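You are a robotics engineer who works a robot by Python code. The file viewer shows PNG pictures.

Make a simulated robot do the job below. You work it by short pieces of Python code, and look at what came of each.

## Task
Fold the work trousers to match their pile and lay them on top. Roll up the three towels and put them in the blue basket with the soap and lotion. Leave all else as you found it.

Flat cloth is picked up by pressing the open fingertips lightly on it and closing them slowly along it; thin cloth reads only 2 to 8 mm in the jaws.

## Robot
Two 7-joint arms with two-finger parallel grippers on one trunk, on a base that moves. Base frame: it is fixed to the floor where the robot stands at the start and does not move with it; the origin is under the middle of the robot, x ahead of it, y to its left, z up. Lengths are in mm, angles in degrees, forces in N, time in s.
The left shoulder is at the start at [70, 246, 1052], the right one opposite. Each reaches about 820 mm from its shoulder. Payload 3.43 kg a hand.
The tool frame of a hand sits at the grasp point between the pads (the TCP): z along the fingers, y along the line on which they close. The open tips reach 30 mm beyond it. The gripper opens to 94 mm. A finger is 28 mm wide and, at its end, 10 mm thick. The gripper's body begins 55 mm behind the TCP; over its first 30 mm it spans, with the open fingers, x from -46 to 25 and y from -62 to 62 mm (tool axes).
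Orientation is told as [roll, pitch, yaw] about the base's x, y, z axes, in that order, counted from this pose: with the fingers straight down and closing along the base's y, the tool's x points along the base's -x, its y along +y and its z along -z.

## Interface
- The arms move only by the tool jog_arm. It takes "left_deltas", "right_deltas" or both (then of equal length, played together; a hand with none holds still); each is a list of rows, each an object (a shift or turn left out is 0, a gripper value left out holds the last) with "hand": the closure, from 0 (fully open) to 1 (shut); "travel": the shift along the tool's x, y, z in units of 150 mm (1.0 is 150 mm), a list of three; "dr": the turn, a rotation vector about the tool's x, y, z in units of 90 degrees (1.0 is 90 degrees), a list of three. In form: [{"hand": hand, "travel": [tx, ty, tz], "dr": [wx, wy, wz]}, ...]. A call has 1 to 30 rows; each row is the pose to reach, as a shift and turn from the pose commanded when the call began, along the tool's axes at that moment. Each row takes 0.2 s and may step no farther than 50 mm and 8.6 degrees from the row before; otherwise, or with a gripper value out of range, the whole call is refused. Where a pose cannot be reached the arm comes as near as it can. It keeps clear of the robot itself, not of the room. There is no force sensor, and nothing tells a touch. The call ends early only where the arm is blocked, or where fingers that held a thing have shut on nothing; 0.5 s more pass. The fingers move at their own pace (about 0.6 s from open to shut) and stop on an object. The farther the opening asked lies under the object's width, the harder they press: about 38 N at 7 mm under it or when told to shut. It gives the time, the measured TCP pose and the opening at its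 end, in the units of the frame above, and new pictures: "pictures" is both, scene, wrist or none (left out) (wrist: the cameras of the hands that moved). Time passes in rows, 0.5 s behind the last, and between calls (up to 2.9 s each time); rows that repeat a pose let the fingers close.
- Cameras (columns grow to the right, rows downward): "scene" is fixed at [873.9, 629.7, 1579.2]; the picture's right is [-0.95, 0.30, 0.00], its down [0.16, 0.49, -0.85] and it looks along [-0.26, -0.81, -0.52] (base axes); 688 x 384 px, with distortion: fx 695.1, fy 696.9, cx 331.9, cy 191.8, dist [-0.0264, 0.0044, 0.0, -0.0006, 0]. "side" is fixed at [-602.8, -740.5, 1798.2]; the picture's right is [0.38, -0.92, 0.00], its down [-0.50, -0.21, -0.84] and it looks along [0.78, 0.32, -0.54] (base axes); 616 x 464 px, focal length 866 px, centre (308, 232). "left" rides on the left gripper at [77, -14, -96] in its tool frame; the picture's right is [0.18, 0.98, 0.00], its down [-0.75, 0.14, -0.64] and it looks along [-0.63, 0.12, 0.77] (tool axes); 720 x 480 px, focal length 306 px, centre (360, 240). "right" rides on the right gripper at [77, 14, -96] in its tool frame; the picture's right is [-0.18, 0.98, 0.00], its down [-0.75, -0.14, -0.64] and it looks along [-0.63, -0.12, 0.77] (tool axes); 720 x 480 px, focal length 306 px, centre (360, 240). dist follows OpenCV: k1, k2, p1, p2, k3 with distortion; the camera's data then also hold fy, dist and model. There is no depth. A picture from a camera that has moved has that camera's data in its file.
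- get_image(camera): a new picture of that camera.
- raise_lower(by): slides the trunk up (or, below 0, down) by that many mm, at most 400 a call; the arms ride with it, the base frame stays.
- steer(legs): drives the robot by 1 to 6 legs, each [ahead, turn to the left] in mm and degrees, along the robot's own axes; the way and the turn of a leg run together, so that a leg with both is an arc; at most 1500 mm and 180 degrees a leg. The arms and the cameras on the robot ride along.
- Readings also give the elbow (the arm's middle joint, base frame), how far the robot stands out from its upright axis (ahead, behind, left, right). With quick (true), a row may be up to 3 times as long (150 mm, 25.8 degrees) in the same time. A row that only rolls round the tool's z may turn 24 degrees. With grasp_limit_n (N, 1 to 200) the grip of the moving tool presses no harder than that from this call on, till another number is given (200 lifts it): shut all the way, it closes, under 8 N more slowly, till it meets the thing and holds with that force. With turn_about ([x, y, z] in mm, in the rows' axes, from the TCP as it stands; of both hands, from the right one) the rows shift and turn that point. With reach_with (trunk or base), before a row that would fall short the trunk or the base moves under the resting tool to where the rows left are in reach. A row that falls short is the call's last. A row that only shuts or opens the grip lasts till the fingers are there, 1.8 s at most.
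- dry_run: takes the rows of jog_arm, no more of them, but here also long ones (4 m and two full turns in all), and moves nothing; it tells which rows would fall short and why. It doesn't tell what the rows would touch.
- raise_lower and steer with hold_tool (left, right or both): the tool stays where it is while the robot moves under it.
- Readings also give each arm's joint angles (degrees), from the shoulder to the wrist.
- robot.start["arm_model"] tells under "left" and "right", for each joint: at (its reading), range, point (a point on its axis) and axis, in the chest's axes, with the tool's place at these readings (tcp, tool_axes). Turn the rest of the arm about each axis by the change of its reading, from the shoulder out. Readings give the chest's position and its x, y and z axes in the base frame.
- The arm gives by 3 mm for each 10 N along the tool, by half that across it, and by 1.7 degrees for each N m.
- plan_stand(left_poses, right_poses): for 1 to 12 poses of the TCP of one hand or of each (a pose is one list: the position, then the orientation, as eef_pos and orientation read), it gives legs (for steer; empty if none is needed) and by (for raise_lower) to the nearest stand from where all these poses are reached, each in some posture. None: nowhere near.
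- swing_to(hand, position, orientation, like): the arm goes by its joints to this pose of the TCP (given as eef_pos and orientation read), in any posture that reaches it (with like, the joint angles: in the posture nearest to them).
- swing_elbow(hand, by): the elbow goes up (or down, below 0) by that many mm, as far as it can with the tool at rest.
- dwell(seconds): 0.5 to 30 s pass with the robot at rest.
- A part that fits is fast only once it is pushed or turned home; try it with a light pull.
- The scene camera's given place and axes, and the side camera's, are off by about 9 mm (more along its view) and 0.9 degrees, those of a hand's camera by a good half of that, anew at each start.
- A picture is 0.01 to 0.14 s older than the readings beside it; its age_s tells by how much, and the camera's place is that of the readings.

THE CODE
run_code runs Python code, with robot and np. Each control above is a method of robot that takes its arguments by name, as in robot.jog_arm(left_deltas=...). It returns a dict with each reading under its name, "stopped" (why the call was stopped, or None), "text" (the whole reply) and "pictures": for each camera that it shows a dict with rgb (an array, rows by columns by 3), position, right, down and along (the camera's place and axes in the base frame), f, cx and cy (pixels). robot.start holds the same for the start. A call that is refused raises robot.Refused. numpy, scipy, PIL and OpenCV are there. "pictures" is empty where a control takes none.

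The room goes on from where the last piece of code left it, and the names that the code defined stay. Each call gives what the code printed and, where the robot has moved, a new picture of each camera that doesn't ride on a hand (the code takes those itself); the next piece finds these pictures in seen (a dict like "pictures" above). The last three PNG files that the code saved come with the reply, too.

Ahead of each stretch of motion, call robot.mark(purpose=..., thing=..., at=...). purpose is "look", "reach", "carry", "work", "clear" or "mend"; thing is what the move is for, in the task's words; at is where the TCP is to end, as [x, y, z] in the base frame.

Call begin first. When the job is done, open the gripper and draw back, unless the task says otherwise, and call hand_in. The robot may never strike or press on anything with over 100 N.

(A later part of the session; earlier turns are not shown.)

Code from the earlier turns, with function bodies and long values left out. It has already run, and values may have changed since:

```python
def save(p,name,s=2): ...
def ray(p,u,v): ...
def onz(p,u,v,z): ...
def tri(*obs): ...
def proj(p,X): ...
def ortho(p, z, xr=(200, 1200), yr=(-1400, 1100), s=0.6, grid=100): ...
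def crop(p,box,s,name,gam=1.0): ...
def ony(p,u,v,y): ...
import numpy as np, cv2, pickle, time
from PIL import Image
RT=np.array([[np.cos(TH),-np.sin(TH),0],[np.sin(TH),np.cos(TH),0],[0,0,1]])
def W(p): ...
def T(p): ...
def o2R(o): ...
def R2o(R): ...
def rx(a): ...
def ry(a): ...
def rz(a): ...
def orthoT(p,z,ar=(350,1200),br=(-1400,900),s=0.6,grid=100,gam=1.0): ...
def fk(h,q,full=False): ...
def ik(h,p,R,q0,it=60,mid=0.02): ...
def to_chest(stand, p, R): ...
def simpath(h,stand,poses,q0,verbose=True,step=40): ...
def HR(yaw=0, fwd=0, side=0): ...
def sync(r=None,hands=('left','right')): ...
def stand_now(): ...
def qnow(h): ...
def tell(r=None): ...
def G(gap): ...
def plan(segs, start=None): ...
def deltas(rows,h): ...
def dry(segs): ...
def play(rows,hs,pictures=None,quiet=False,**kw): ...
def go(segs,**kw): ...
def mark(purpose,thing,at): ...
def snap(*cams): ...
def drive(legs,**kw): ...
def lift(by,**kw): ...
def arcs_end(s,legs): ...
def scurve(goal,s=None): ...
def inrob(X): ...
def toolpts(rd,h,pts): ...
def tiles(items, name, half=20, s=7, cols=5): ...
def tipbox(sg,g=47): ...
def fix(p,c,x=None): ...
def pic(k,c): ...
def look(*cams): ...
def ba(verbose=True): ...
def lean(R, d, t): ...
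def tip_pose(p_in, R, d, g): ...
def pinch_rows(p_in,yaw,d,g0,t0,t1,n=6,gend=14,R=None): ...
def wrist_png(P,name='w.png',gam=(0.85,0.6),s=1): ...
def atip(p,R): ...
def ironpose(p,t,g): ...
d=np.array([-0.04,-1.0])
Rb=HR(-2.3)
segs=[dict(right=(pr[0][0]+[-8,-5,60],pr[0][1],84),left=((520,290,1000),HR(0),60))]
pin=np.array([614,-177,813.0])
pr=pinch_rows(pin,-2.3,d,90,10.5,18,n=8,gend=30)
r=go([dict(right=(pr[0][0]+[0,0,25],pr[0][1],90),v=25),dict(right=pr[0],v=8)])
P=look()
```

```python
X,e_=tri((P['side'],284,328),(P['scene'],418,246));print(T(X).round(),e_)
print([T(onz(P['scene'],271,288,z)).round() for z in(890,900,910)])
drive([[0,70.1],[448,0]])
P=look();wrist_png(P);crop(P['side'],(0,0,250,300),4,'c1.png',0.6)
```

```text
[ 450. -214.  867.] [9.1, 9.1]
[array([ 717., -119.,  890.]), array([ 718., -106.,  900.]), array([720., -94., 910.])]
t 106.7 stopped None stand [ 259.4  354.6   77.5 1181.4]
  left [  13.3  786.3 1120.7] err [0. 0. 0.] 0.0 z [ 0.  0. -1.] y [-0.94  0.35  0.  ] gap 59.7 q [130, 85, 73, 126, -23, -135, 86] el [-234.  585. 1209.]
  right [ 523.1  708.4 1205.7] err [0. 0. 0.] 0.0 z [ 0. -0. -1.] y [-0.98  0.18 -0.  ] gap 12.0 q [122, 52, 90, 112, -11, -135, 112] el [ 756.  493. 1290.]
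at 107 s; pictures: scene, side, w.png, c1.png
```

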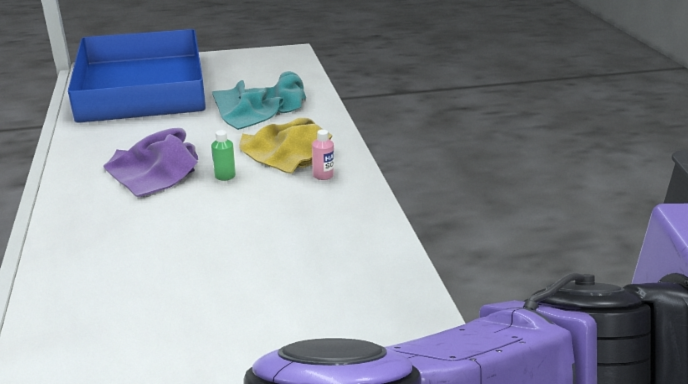

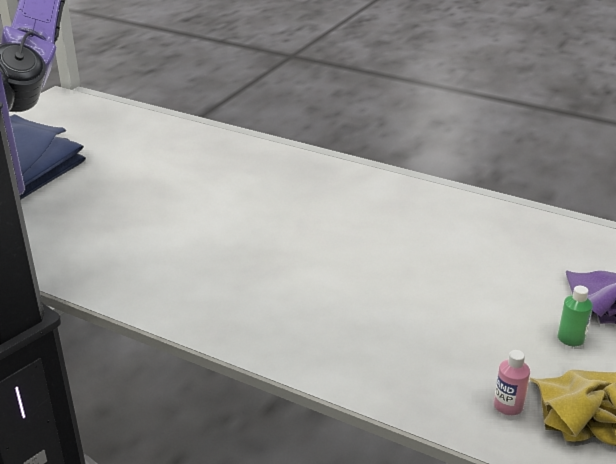

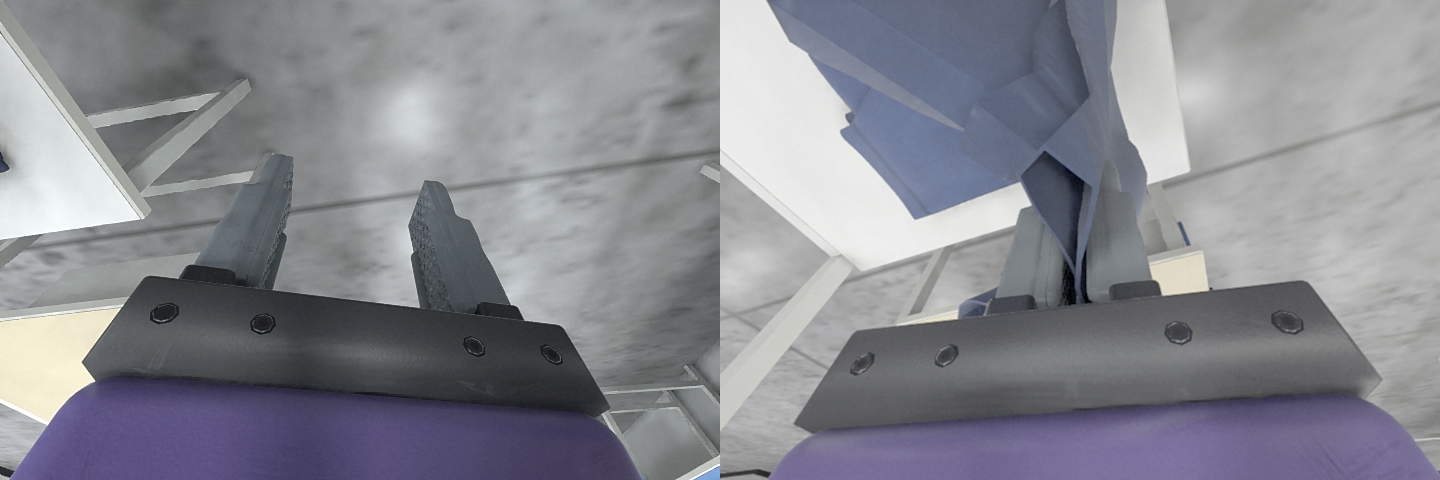

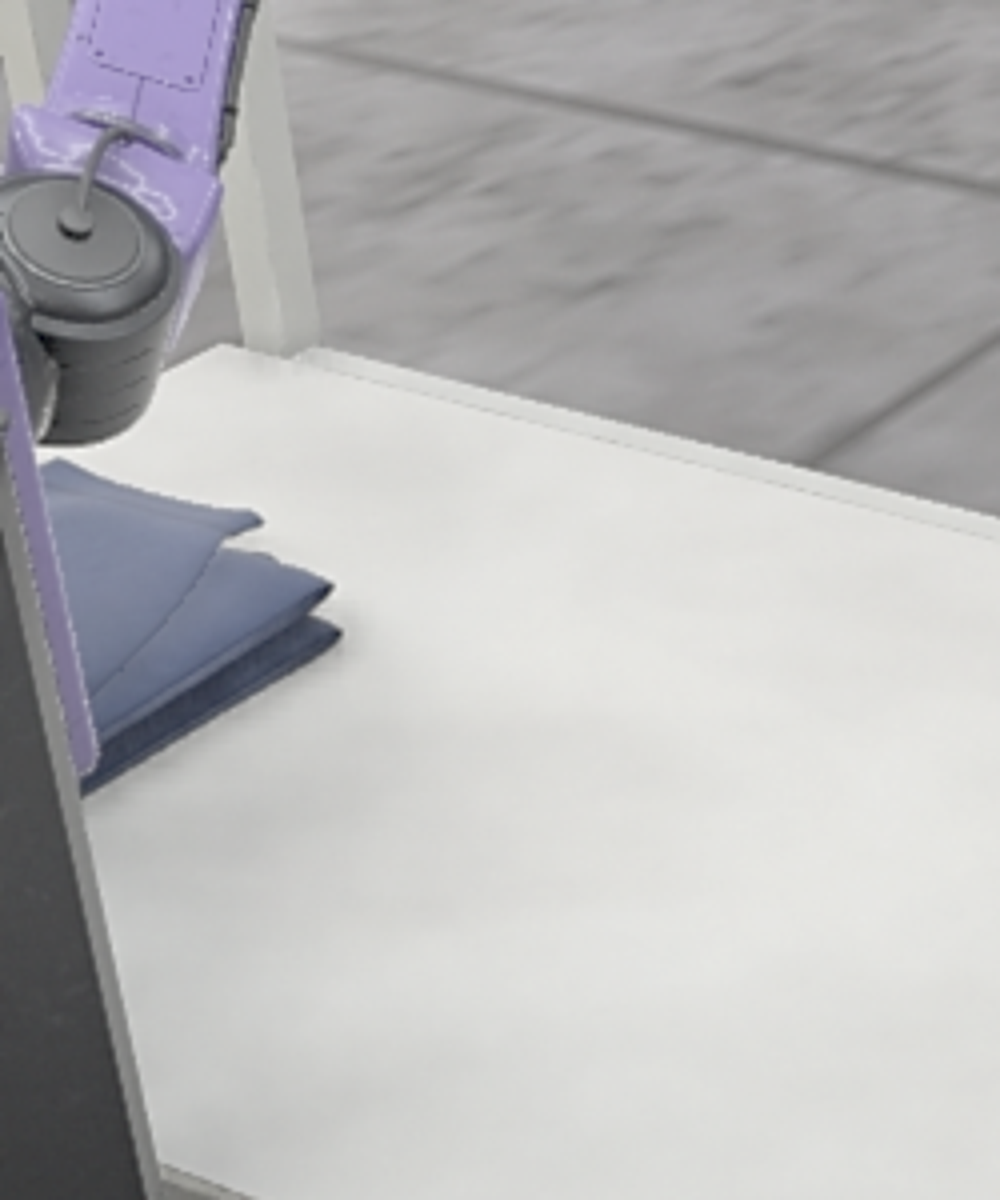

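```python
crop(P['right'],(0,0,520,330),2.8,'c1.png',0.5)
crop(pic(-2,'right'),(0,0,520,330),2.8,'c2.png',0.5)
r=robot.get_image(camera='right');print(r.get('right_finger_gap'),r.keys())
```

```text
None dict_keys(['stopped', 'text', 'taken', 'pictures'])
at 110 s; pictures: c1.png, c2.png
```

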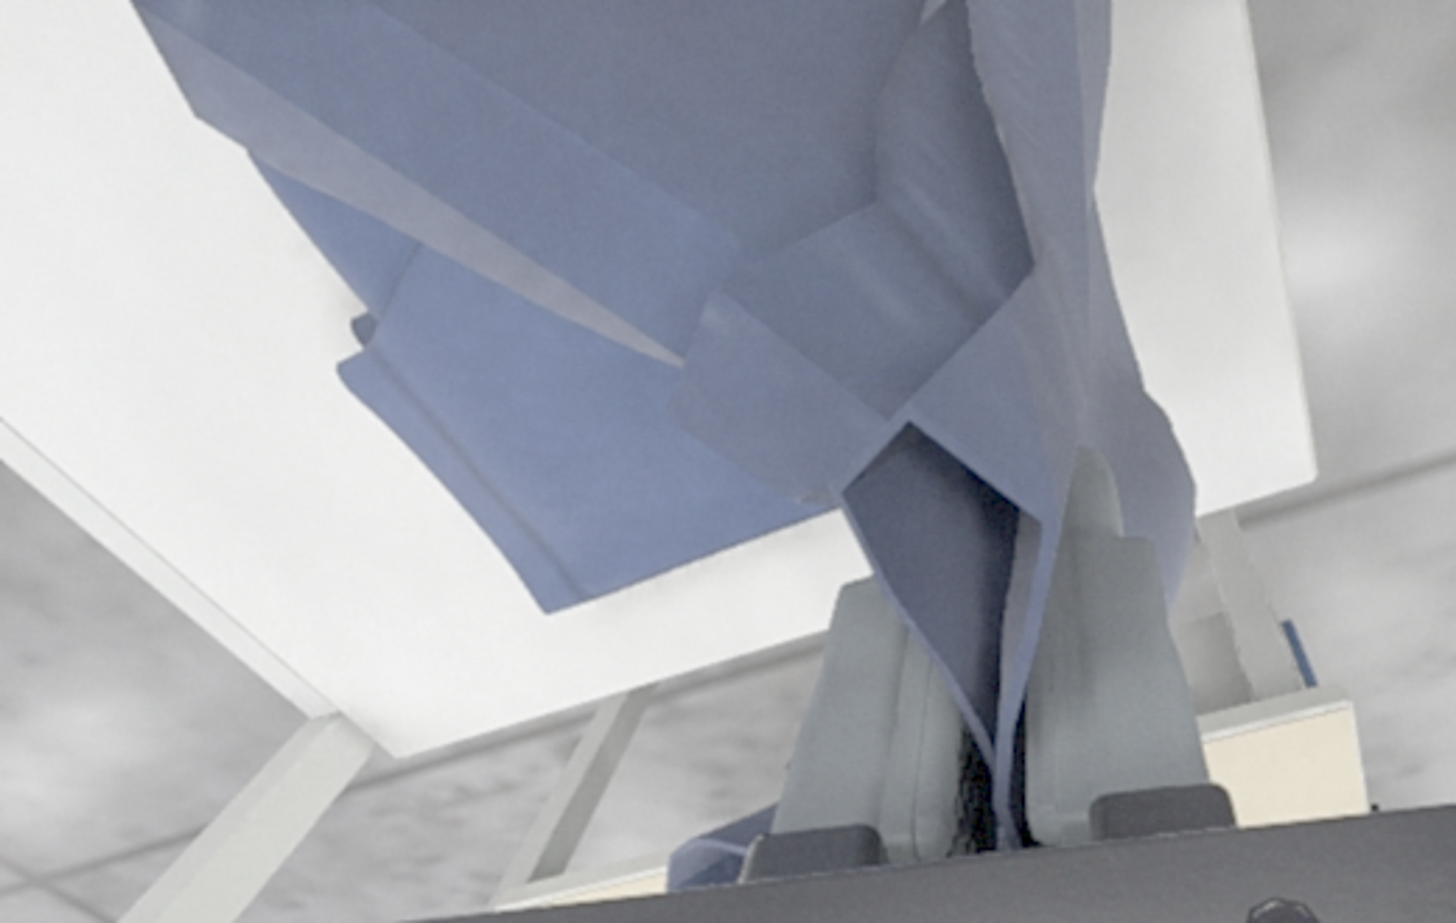

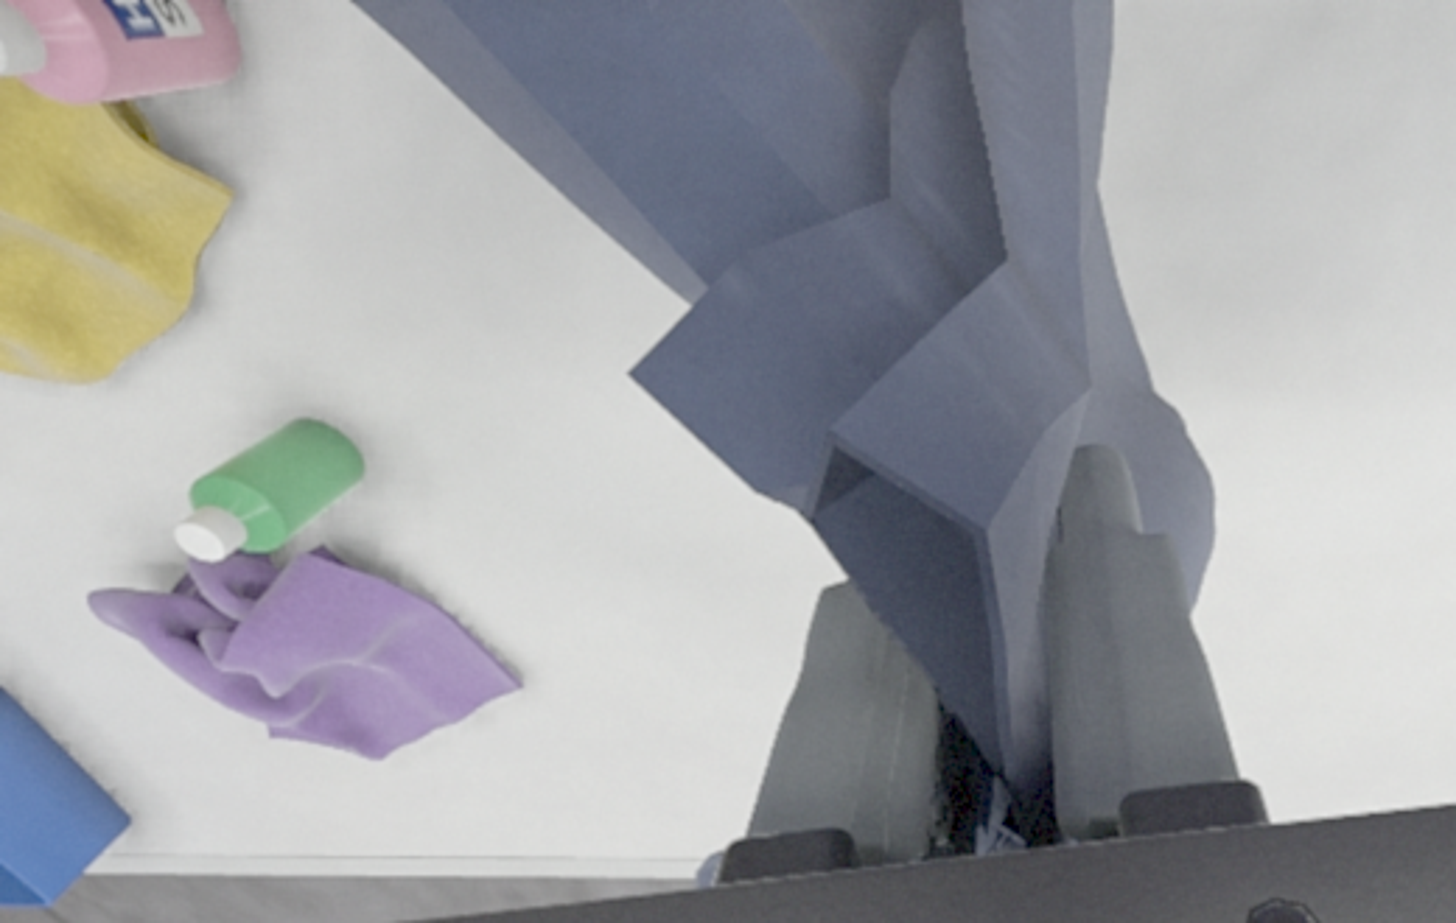

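```python
P=look('right','side','left');crop(P['right'],(0,0,520,330),2.8,'c1.png',0.5)
```

```text
at 111 s; pictures: c1.png
```

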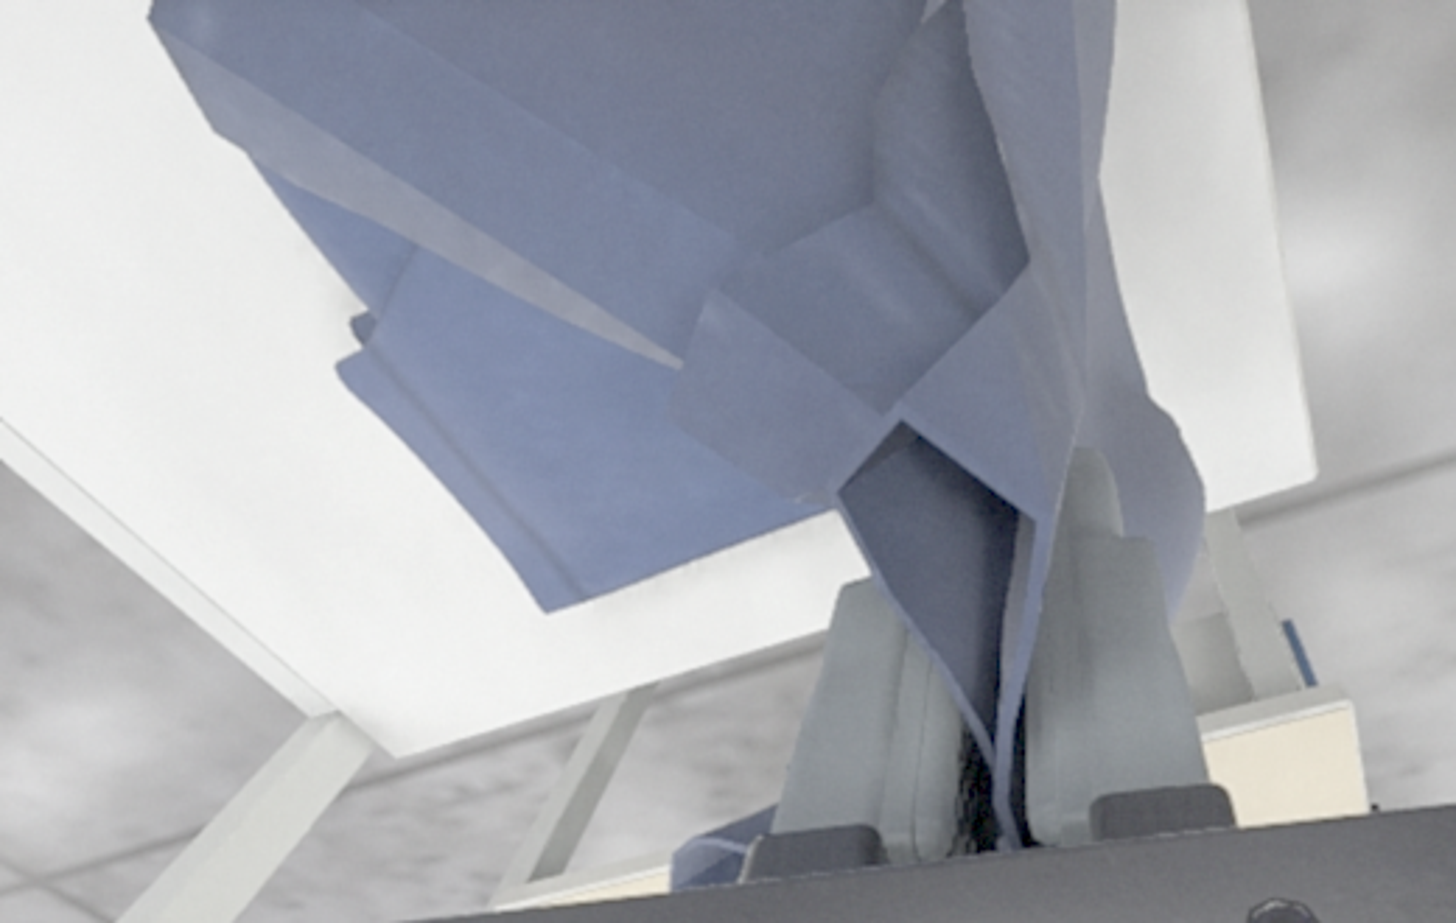

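```python
mark('carry','folded work trousers onto their pile',(545,714,1200))
segs=[dict(right=((545,714,1203),HR(90),0),left=((250,760,1030),HR(-5,32),94))]
r=dry(segs);assert 'every row' in r['text']
go(segs);P=look();wrist_png(P);crop(P['left'],(100,0,620,330),2.8,'c1.png',0.6)
```

```text
every row is in reach
t 114.0 stopped None stand [ 259.4  356.    77.5 1180.8]
  left [ 250.4  761.5 1030.1] err [0.4 1.5 0.1] 0.2 z [ 0.53 -0.05 -0.85] y [ 0.09  1.   -0.  ] gap 93.8 q [106, 63, 76, 131, -57, -64, -2] el [-172.  680. 1216.]
  right [ 545.3  715.8 1202.3] err [ 0.3  1.8 -0.7] 0.4 z [ 0. -0. -1.] y [-1.    0.01 -0.  ] gap 11.8 q [120, 54, 92, 110, -11, -138, 101] el [ 763.  487. 1279.]
at 114 s; pictures: scene, side, w.png, c1.png
```

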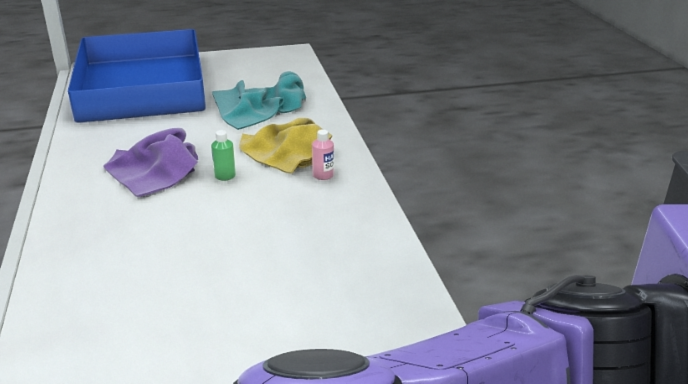

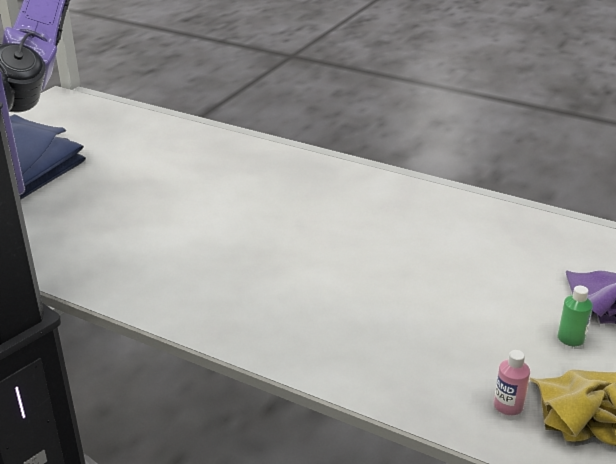

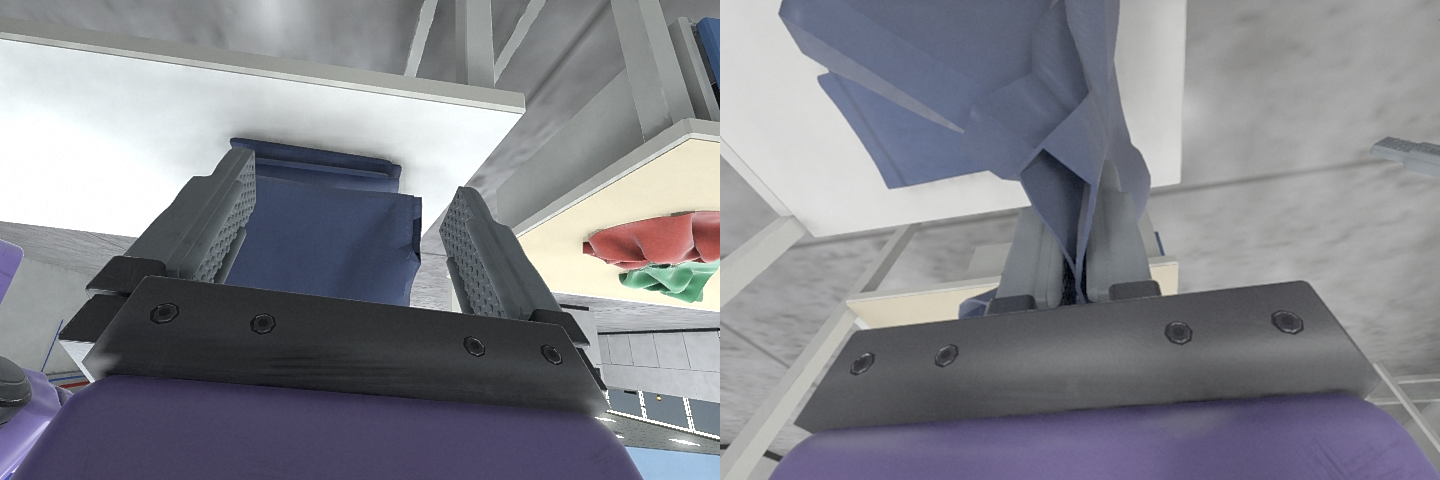

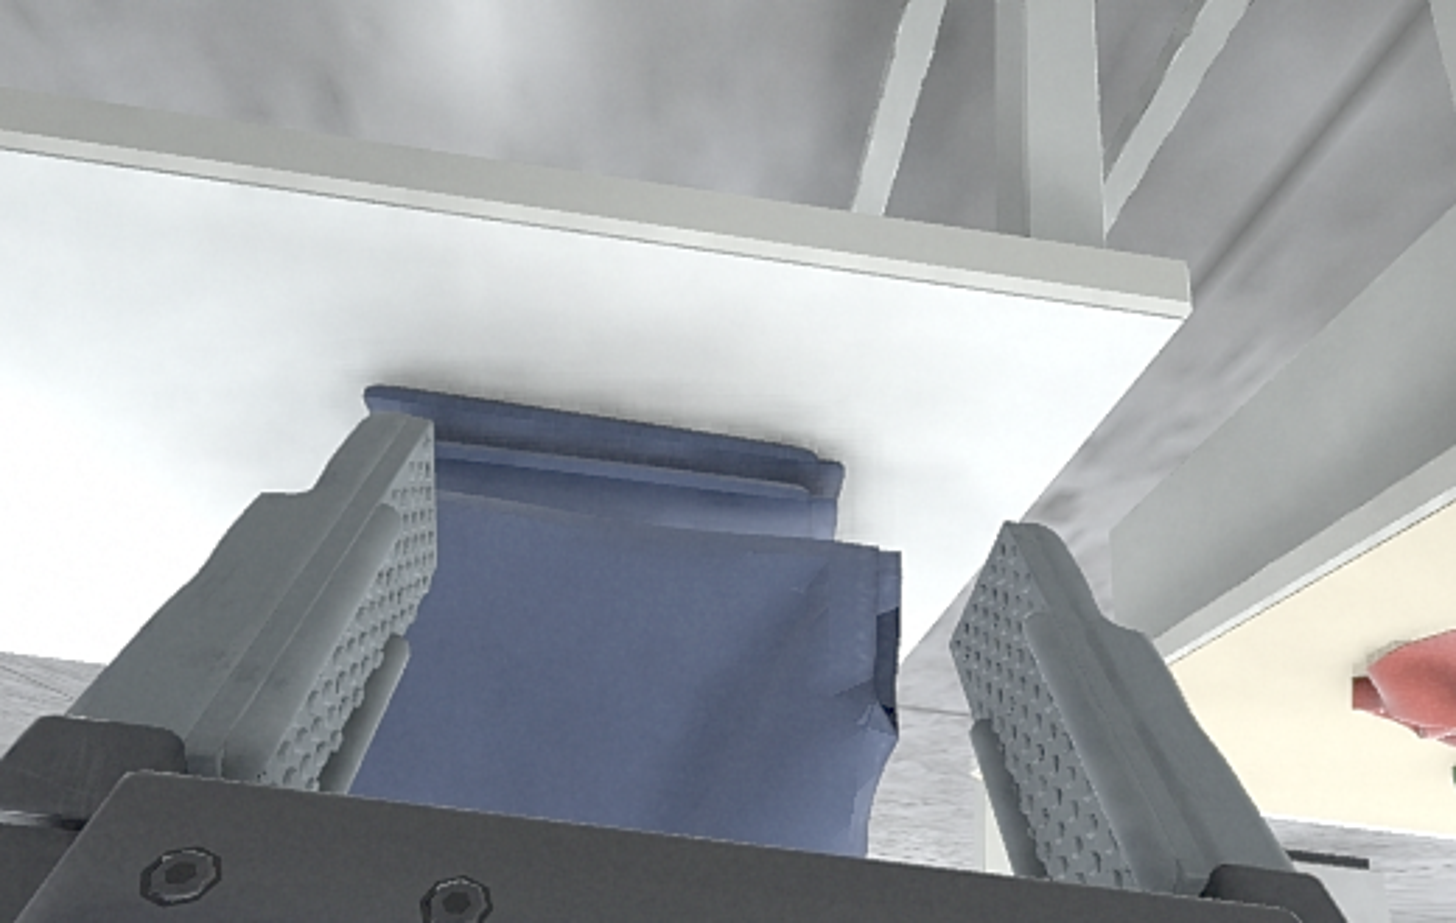

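```python
def ona(p,u,v,a):
    o,d_=ray(p,u,v);o=T(o);d_=T(d_);return o+d_*(a-o[0])/d_[0]
def onb(p,u,v,b):
    o,d_=ray(p,u,v);o=T(o);d_=T(d_);return o+d_*(b-o[1])/d_[1]
c=lambda u,v:(100+u/2.8,v/2.8)
for nm,uv in [('bundle BL',(900,551)),('bundle B mid',(650,525)),('bundle B right',(440,492)),('pile top NL',(836,499)),('pile low NL',(842,466)),('pile low NR',(366,390)),('pile top front',(620,466))]:
    print(nm,[ona(P['left'],*c(*uv),a).round() for a in(500,525,550)])
```

```text
bundle BL [array([500., 851., 876.]), array([525., 858., 863.]), array([550., 864., 850.])]
bundle B mid [array([500., 731., 879.]), array([525., 729., 866.]), array([550., 727., 853.])]
bundle B right [array([500., 631., 876.]), array([525., 622., 862.]), array([550., 613., 849.])]
pile top NL [array([500., 819., 853.]), array([525., 823., 838.]), array([550., 827., 823.])]
pile low NL [array([500., 821., 834.]), array([525., 825., 817.]), array([550., 829., 801.])]
pile low NR [array([500., 585., 826.]), array([525., 573., 809.]), array([550., 561., 792.])]
pile top front [array([500., 712., 850.]), array([525., 709., 834.]), array([550., 706., 819.])]
at 114 s; pictures: none, as the robot has not moved
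```

```python
e=np.array([1.0,0]);Rb=HR(90)
wp=[((545,705,1160),0),((552,705,1143),2),((612,705,1118),8),((674,705,1082),15),((733,705,1036),22),((785,705,980),28),((820,705,925),32),((838,705,880),35)]
segs=[dict(right=(atip(p,lean(Rb,e,t)),lean(Rb,e,t),0),v=30) for p,t in wp];segs[0]['v']=12;segs[1]['v']=12;segs[-1]['v']=18
r=dry(segs);assert 'every row' in r['text']
go(segs);P=look();wrist_png(P);crop(P['left'],(100,0,620,330),2.8,'c1.png',0.6);crop(P['side'],(0,40,150,220),6,'c2.png',0.6)
```

```text
every row is in reach
t 120.0 stopped None stand [ 259.4  356.1   77.5 1180.8]
  left [ 250.2  761.3 1029.7] err [ 0.2  1.3 -0.3] 0.2 z [ 0.53 -0.05 -0.85] y [ 0.09  1.   -0.  ] gap 93.8 q [104, 63, 77, 131, -57, -65, -2] el [-172.  680. 1213.]
  right [855.3 706.3 904.6] err [0.1 1.3 0. ] 0.1 z [-0.57  0.   -0.82] y [-0.82  0.    0.57] gap 11.5 q [76, 71, 88, 59, -19, -110, 6] el [ 799.  428. 1150.]
at 120 s; pictures: scene, side, w.png, c1.png, c2.png
```

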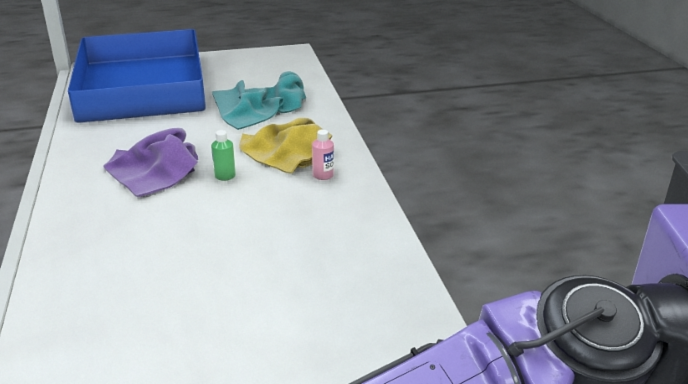

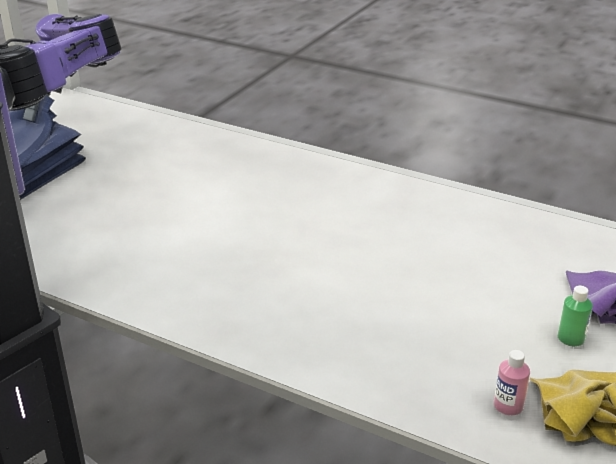

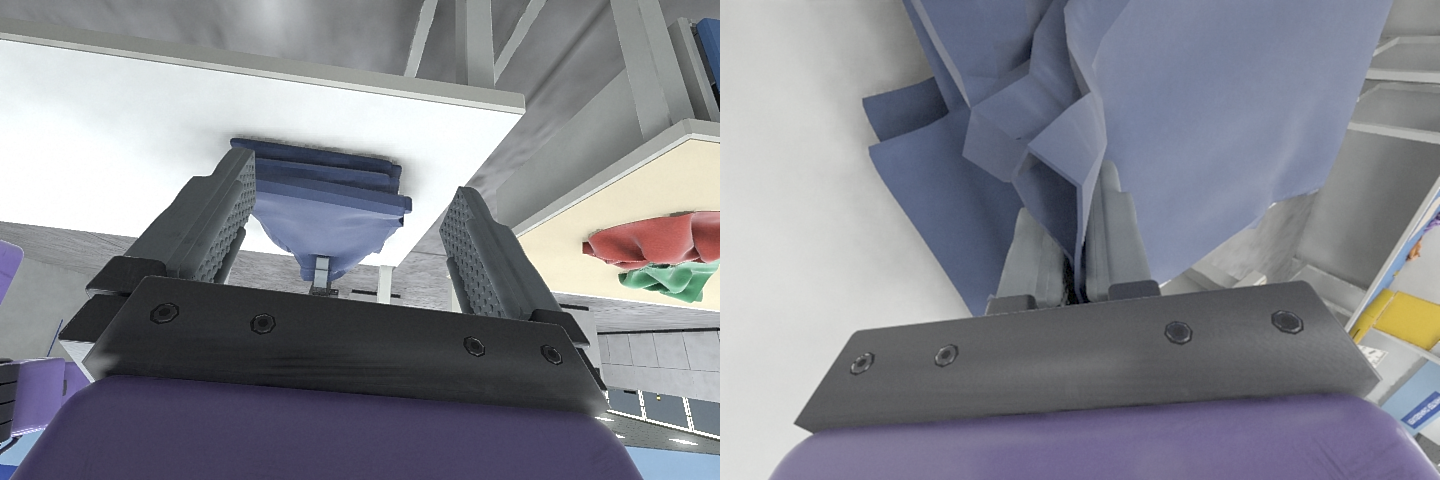

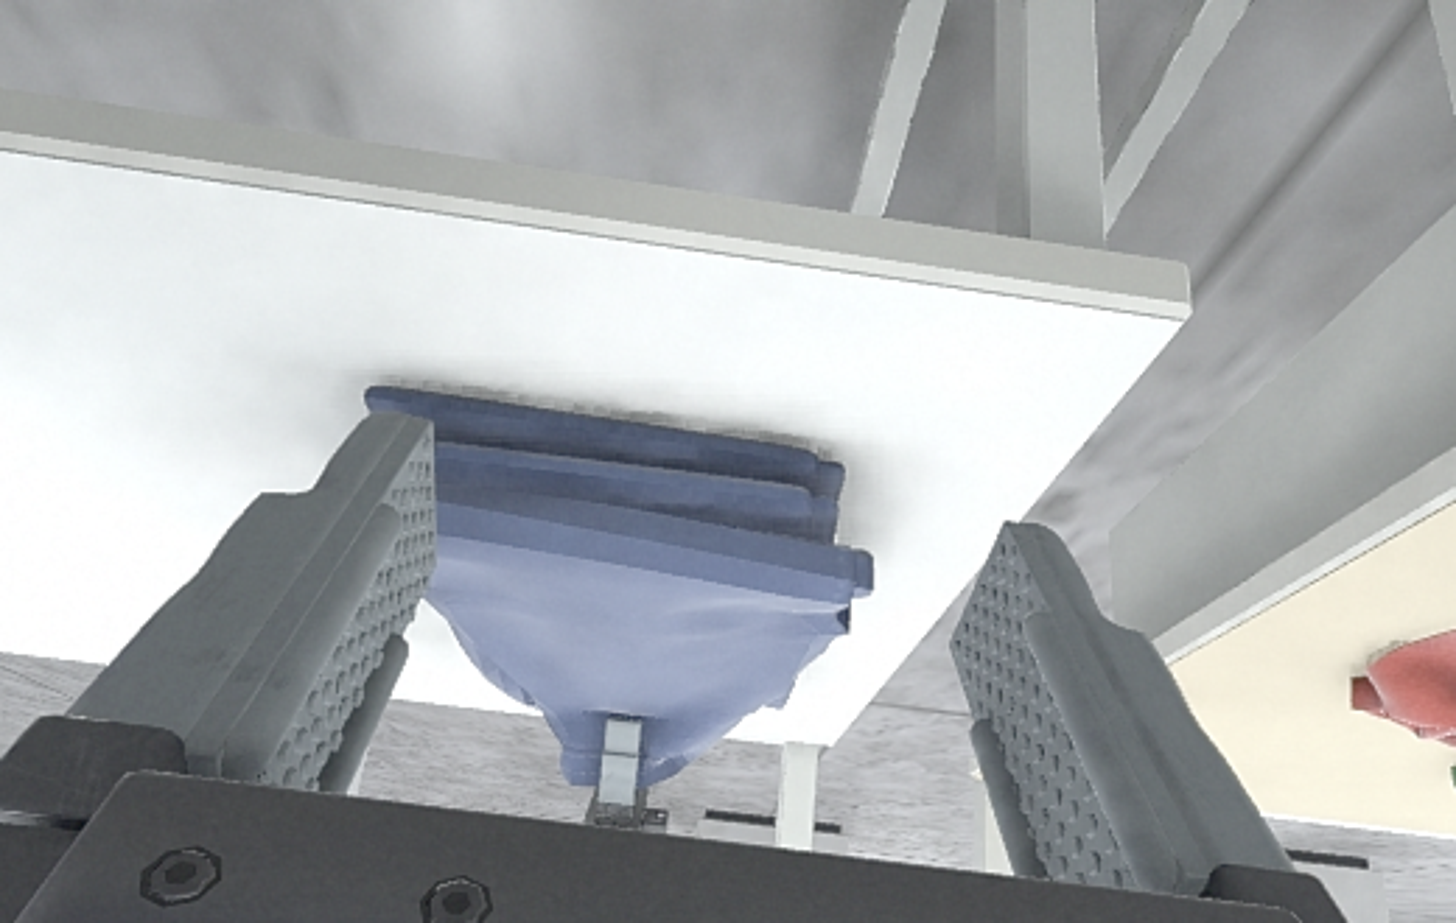

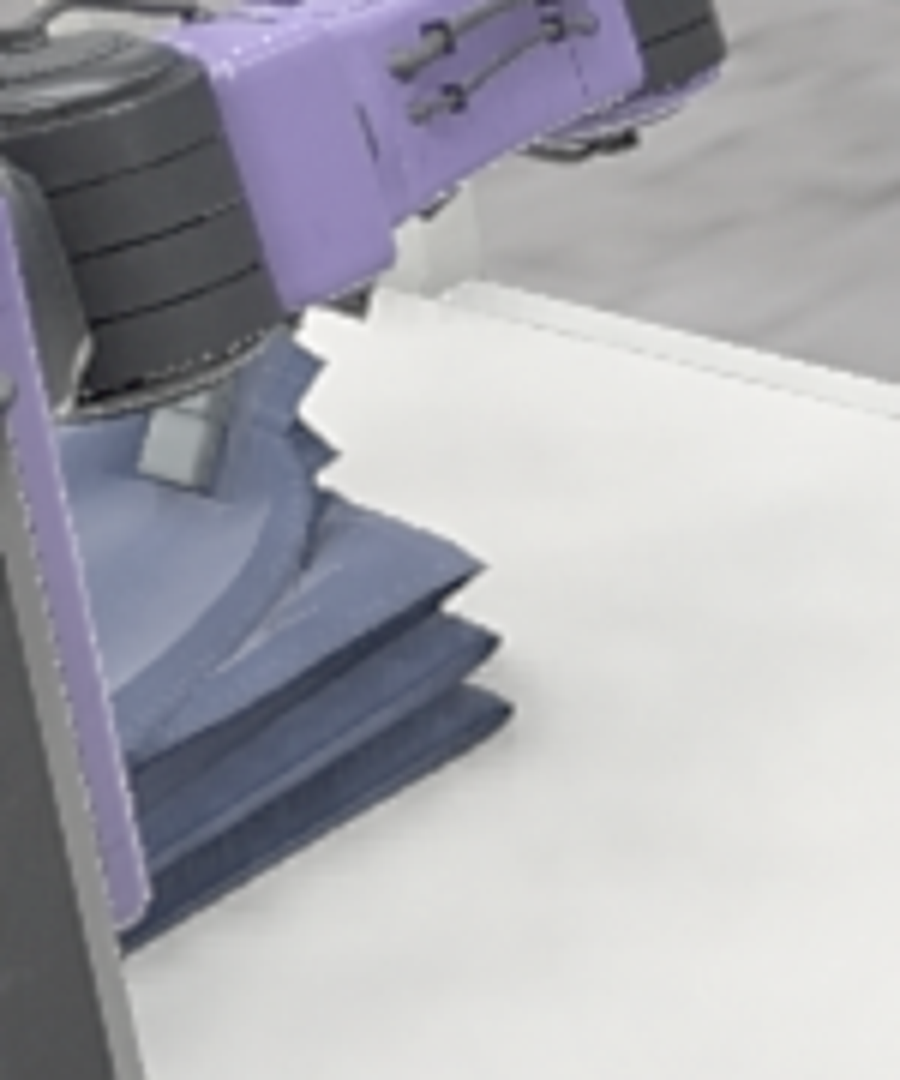

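```python
print([T(onz(P['side'],80.8,134.5,z)).round() for z in (855,865)],[ona(P['left'],*c(872,570),a).round() for a in(530,545)])
def ironpose(p,t,g): 
    R=lean(Rb,e,t);return (tip_pose(p,R,e,g),R,g)
mark('clear','folded work trousers',(880,690,990))
segs=[dict(right=ironpose((832,705,882),28,50),n=2),dict(right=ironpose((826,705,872),5,80),n=3),
 dict(right=ironpose((895,705,866),-8,80),v=17),dict(right=ironpose((897,703,915),-8,80),v=25),dict(right=((770,640,1040),HR(88),90),v=42)]
r=dry(segs);assert 'every row' in r['text']
go(segs);P=look();wrist_png(P);crop(P['side'],(0,40,150,220),6,'c2.png',0.6)
Image.fromarray(orthoT(P['right'],860,ar=(450,1000),br=(500,950),s=1.8,gam=.55,grid=50)).save('o1.png')
```

```text
[array([878., 590., 855.]), array([864., 575., 865.])] [array([530., 844., 873.]), array([545., 848., 865.])]
every row is in reach
t 123.9 stopped None stand [ 259.7  356.    77.5 1182.1]
  left [ 250.4  761.4 1029.6] err [ 0.4  1.4 -0.4] 0.3 z [ 0.53 -0.05 -0.85] y [ 0.09  1.   -0.  ] gap 93.8 q [104, 63, 77, 131, -58, -65, -2] el [-172.  680. 1214.]
  right [ 770.1  640.6 1039.4] err [ 0.1  0.6 -0.6] 0.3 z [ 0.01 -0.   -1.  ] y [-1.    0.03 -0.01] gap 89.8 q [94, 95, 95, 118, -46, -120, 53] el [ 800.  309. 1185.]
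at 124 s; pictures: scene, side, w.png, c2.png, o1.png
```

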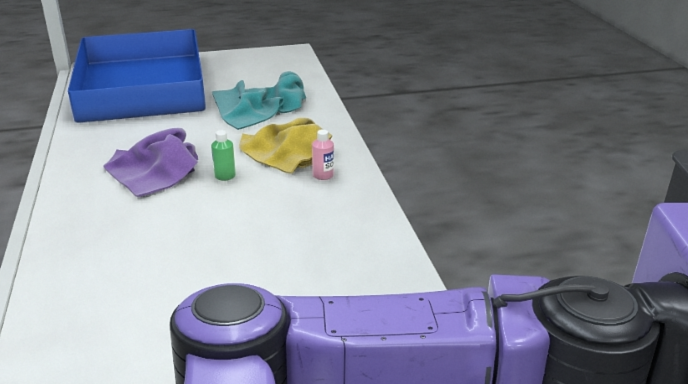

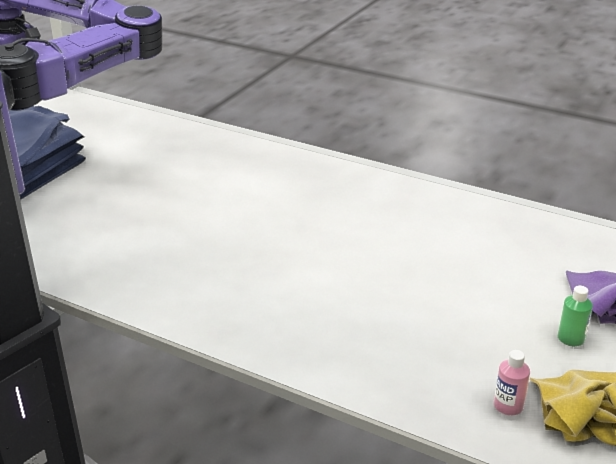

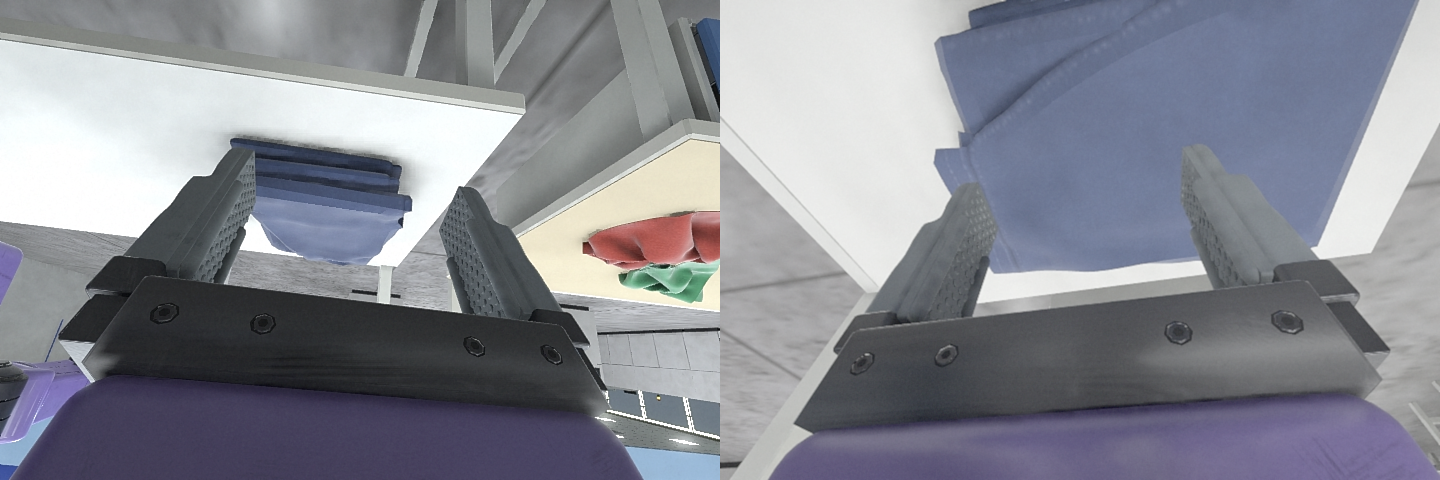

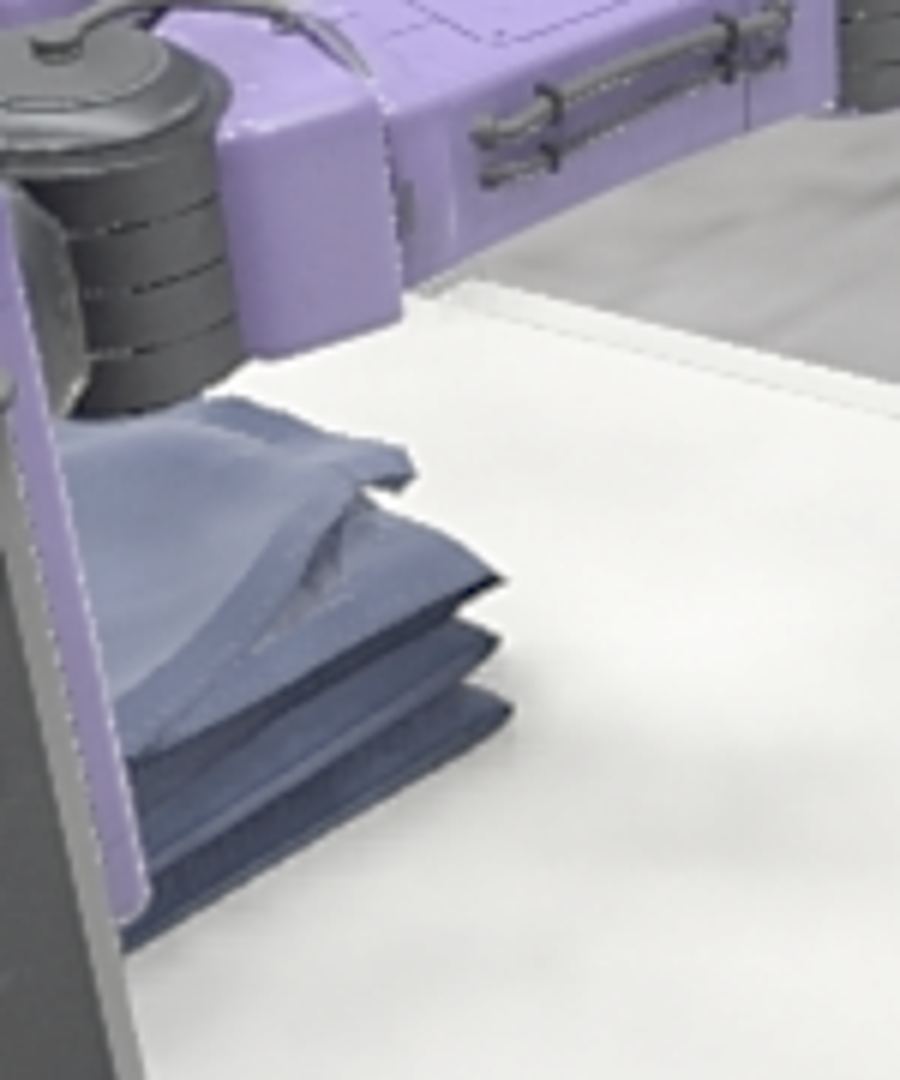

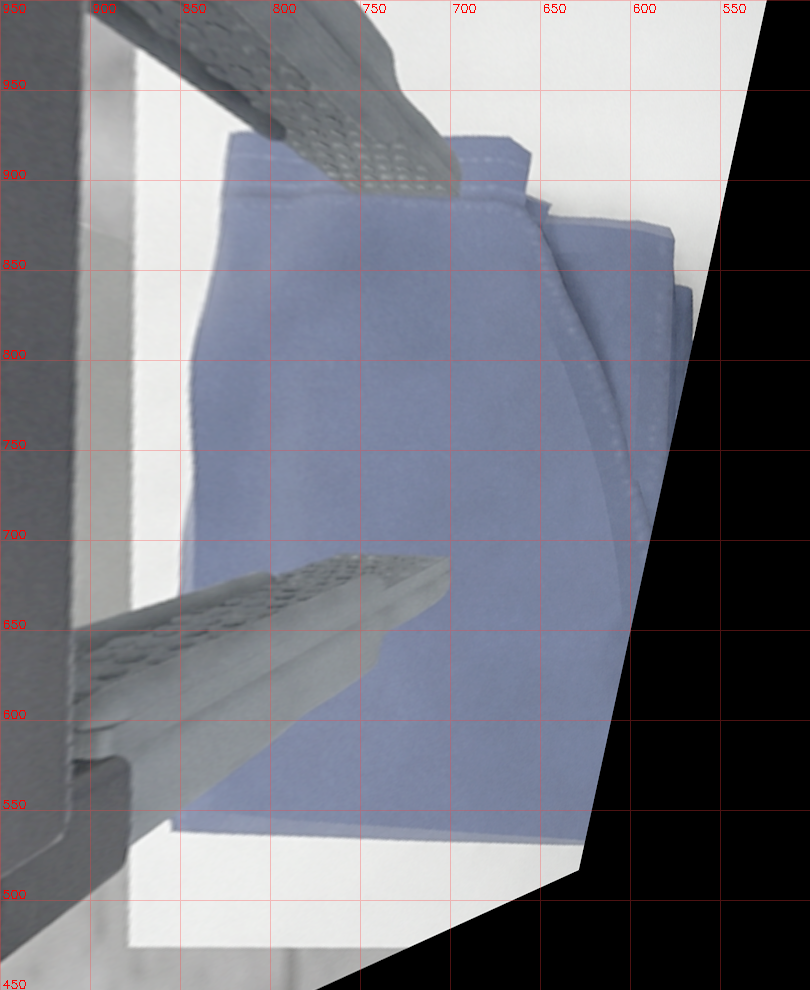

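```python
P=look('scene');C=P['scene']
tiles([(C,u,v,n,[]) for n,u,v in [('FL bot',76,121),('FR bot',204,109),('FL top',69,91),('FR top',202,80),('BL top',82,38),('BR top',195,29)]],'t1.png',half=14,s=12,cols=3)
for n,uv in [('far bot',(75.5,122.5)),('near bot',(205,110))]: print(n,T(onz(C,*uv,800)).round())
for z in (890,900,910): print(z,[T(onz(C,*uv,z)).round()[:2].tolist() for uv in [(68.3,90.5),(202,79.5),(82,38),(195,29)]])
```

```text
far bot [1104. -999.  800.]
near bot [  771. -1001.   800.]
890 [[1104.0, -998.0], [770.0, -994.0], [1103.0, -1402.0], [767.0, -1407.0]]
900 [[1100.0, -973.0], [771.0, -969.0], [1099.0, -1371.0], [767.0, -1377.0]]
910 [[1096.0, -948.0], [771.0, -944.0], [1095.0, -1341.0], [768.0, -1346.0]]
at 124 s; pictures: t1.png
```

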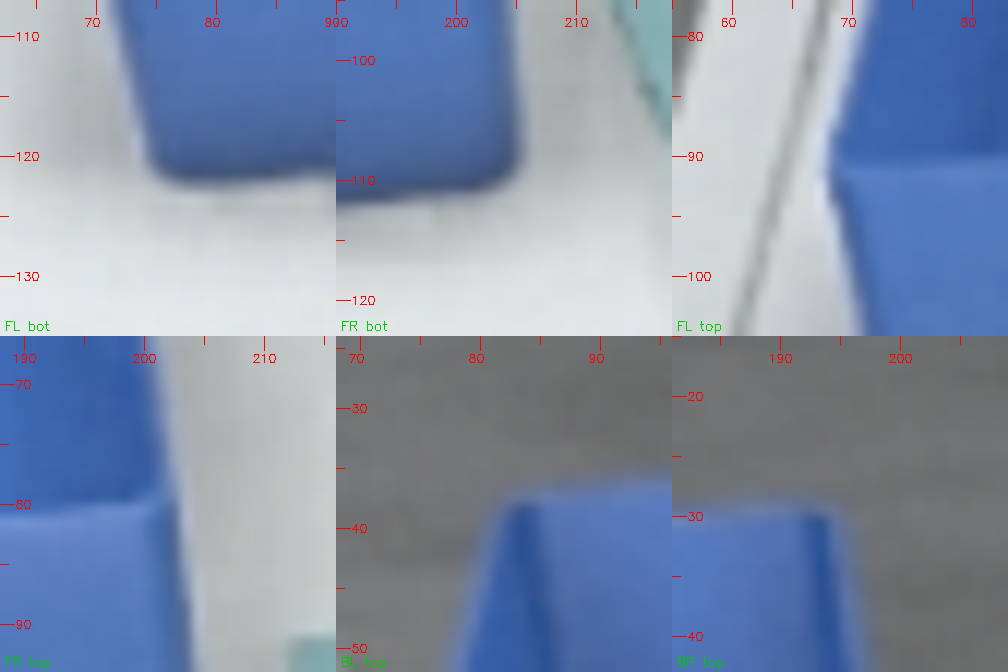

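```python
mark('reach','hand soap',(533,-592,1000))
drive([[-1102,0],[0,-77.5],[275,0]])
P=look();wrist_png(P)
```

```text
t 134.5 stopped None stand [ 2.9330e+02 -7.2320e+02  1.0000e+00  1.1822e+03]
  left [ 685.6 -619.1 1030.4] err [0. 0. 0.] 0.0 z [ 0.08 -0.52 -0.85] y [ 0.99  0.15 -0.  ] gap 93.8 q [104, 63, 77, 131, -58, -65, -2] el [ 510. -227. 1214.]
  right [  690.1 -1152.7  1040.3] err [0. 0. 0.] 0.0 z [ 0. -0. -1.] y [-0.2   0.98 -0.  ] gap 89.8 q [94, 95, 94, 118, -45, -121, 53] el [  378. -1259.  1185.]
at 135 s; pictures: scene, side, w.png
```

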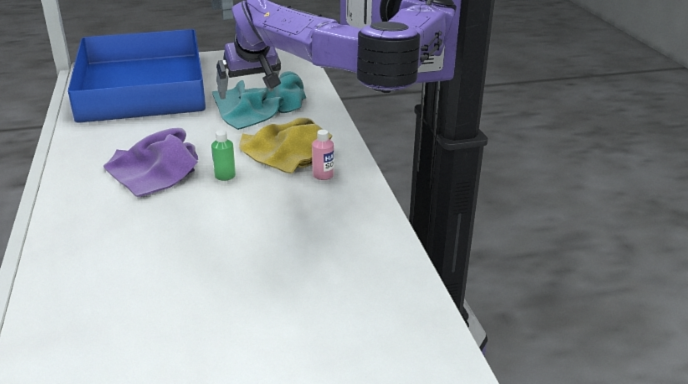

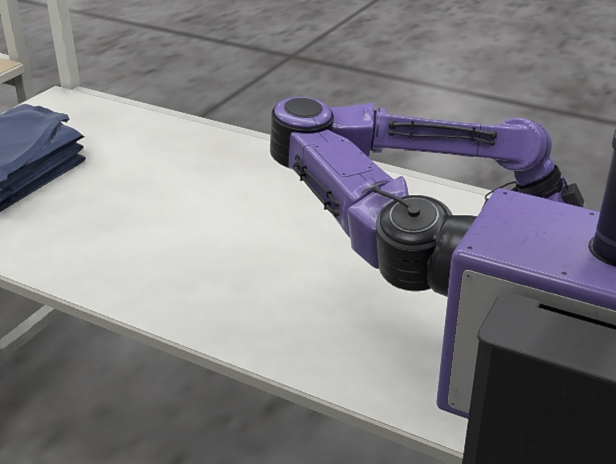

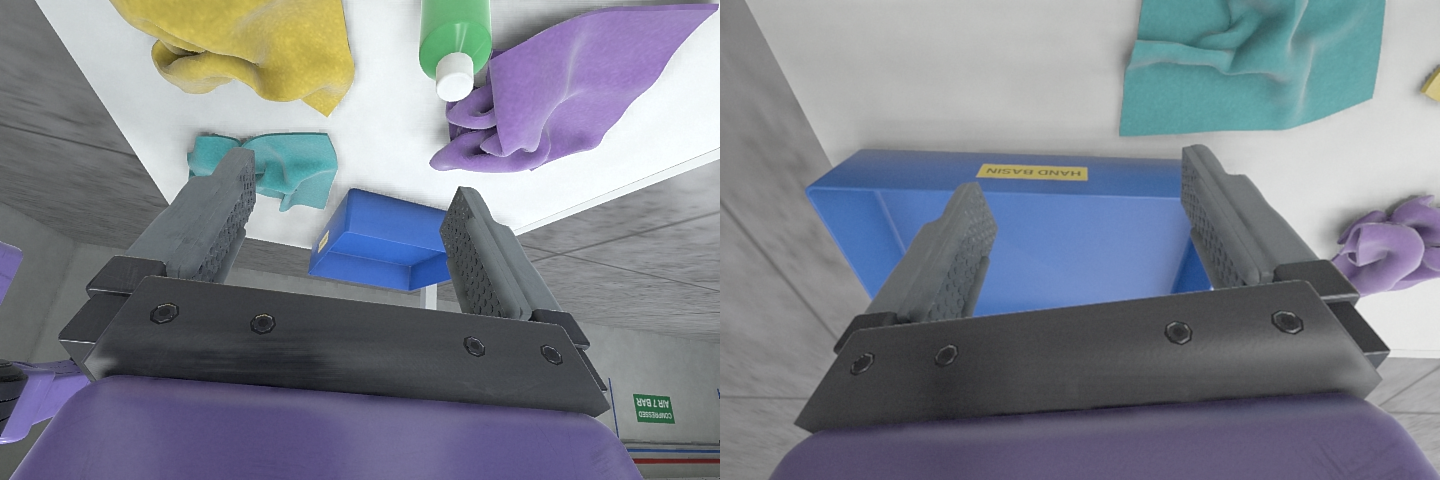

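```python
print('lotion cap',T(onz(P['left'],455,85,908)).round(1),tri((P['left'],455,85),(P['scene'],221.5,133.5)))
print('basket rim',[T(onz(P['right'],u,v,889)).round() for u,v in[(86,188),(300,194),(460,198)]],'bottom',T(onz(P['right'],142,149,800)).round())
print(tri((P['right'],86,188),(P['scene'],195,29.3)),T(tri((P['right'],86,188),(P['scene'],195,29.3))[0]))
crop(P['left'],(100,0,720,260),2.4,'c1.png',0.8)
crop(P['right'],(380,0,720,310),3.5,'c2.png',0.7)
crop(P['scene'],(90,60,350,210),5.5,'c3.png',0.8)
```

```text
lotion cap [ 747.2 -639.9  908. ] (array([ 677.4, -717. ,  904.7]), [0.4, 0.4])
basket rim [array([  766., -1405.,   889.]), array([  767., -1208.,   889.]), array([  767., -1060.,   889.])] bottom [  767. -1403.   800.]
(array([  615.4, -1477. ,   889.5]), [0.6, 0.6]) [  766.41731466 -1404.58202316   889.5       ]
at 135 s; pictures: c1.png, c2.png, c3.png
```

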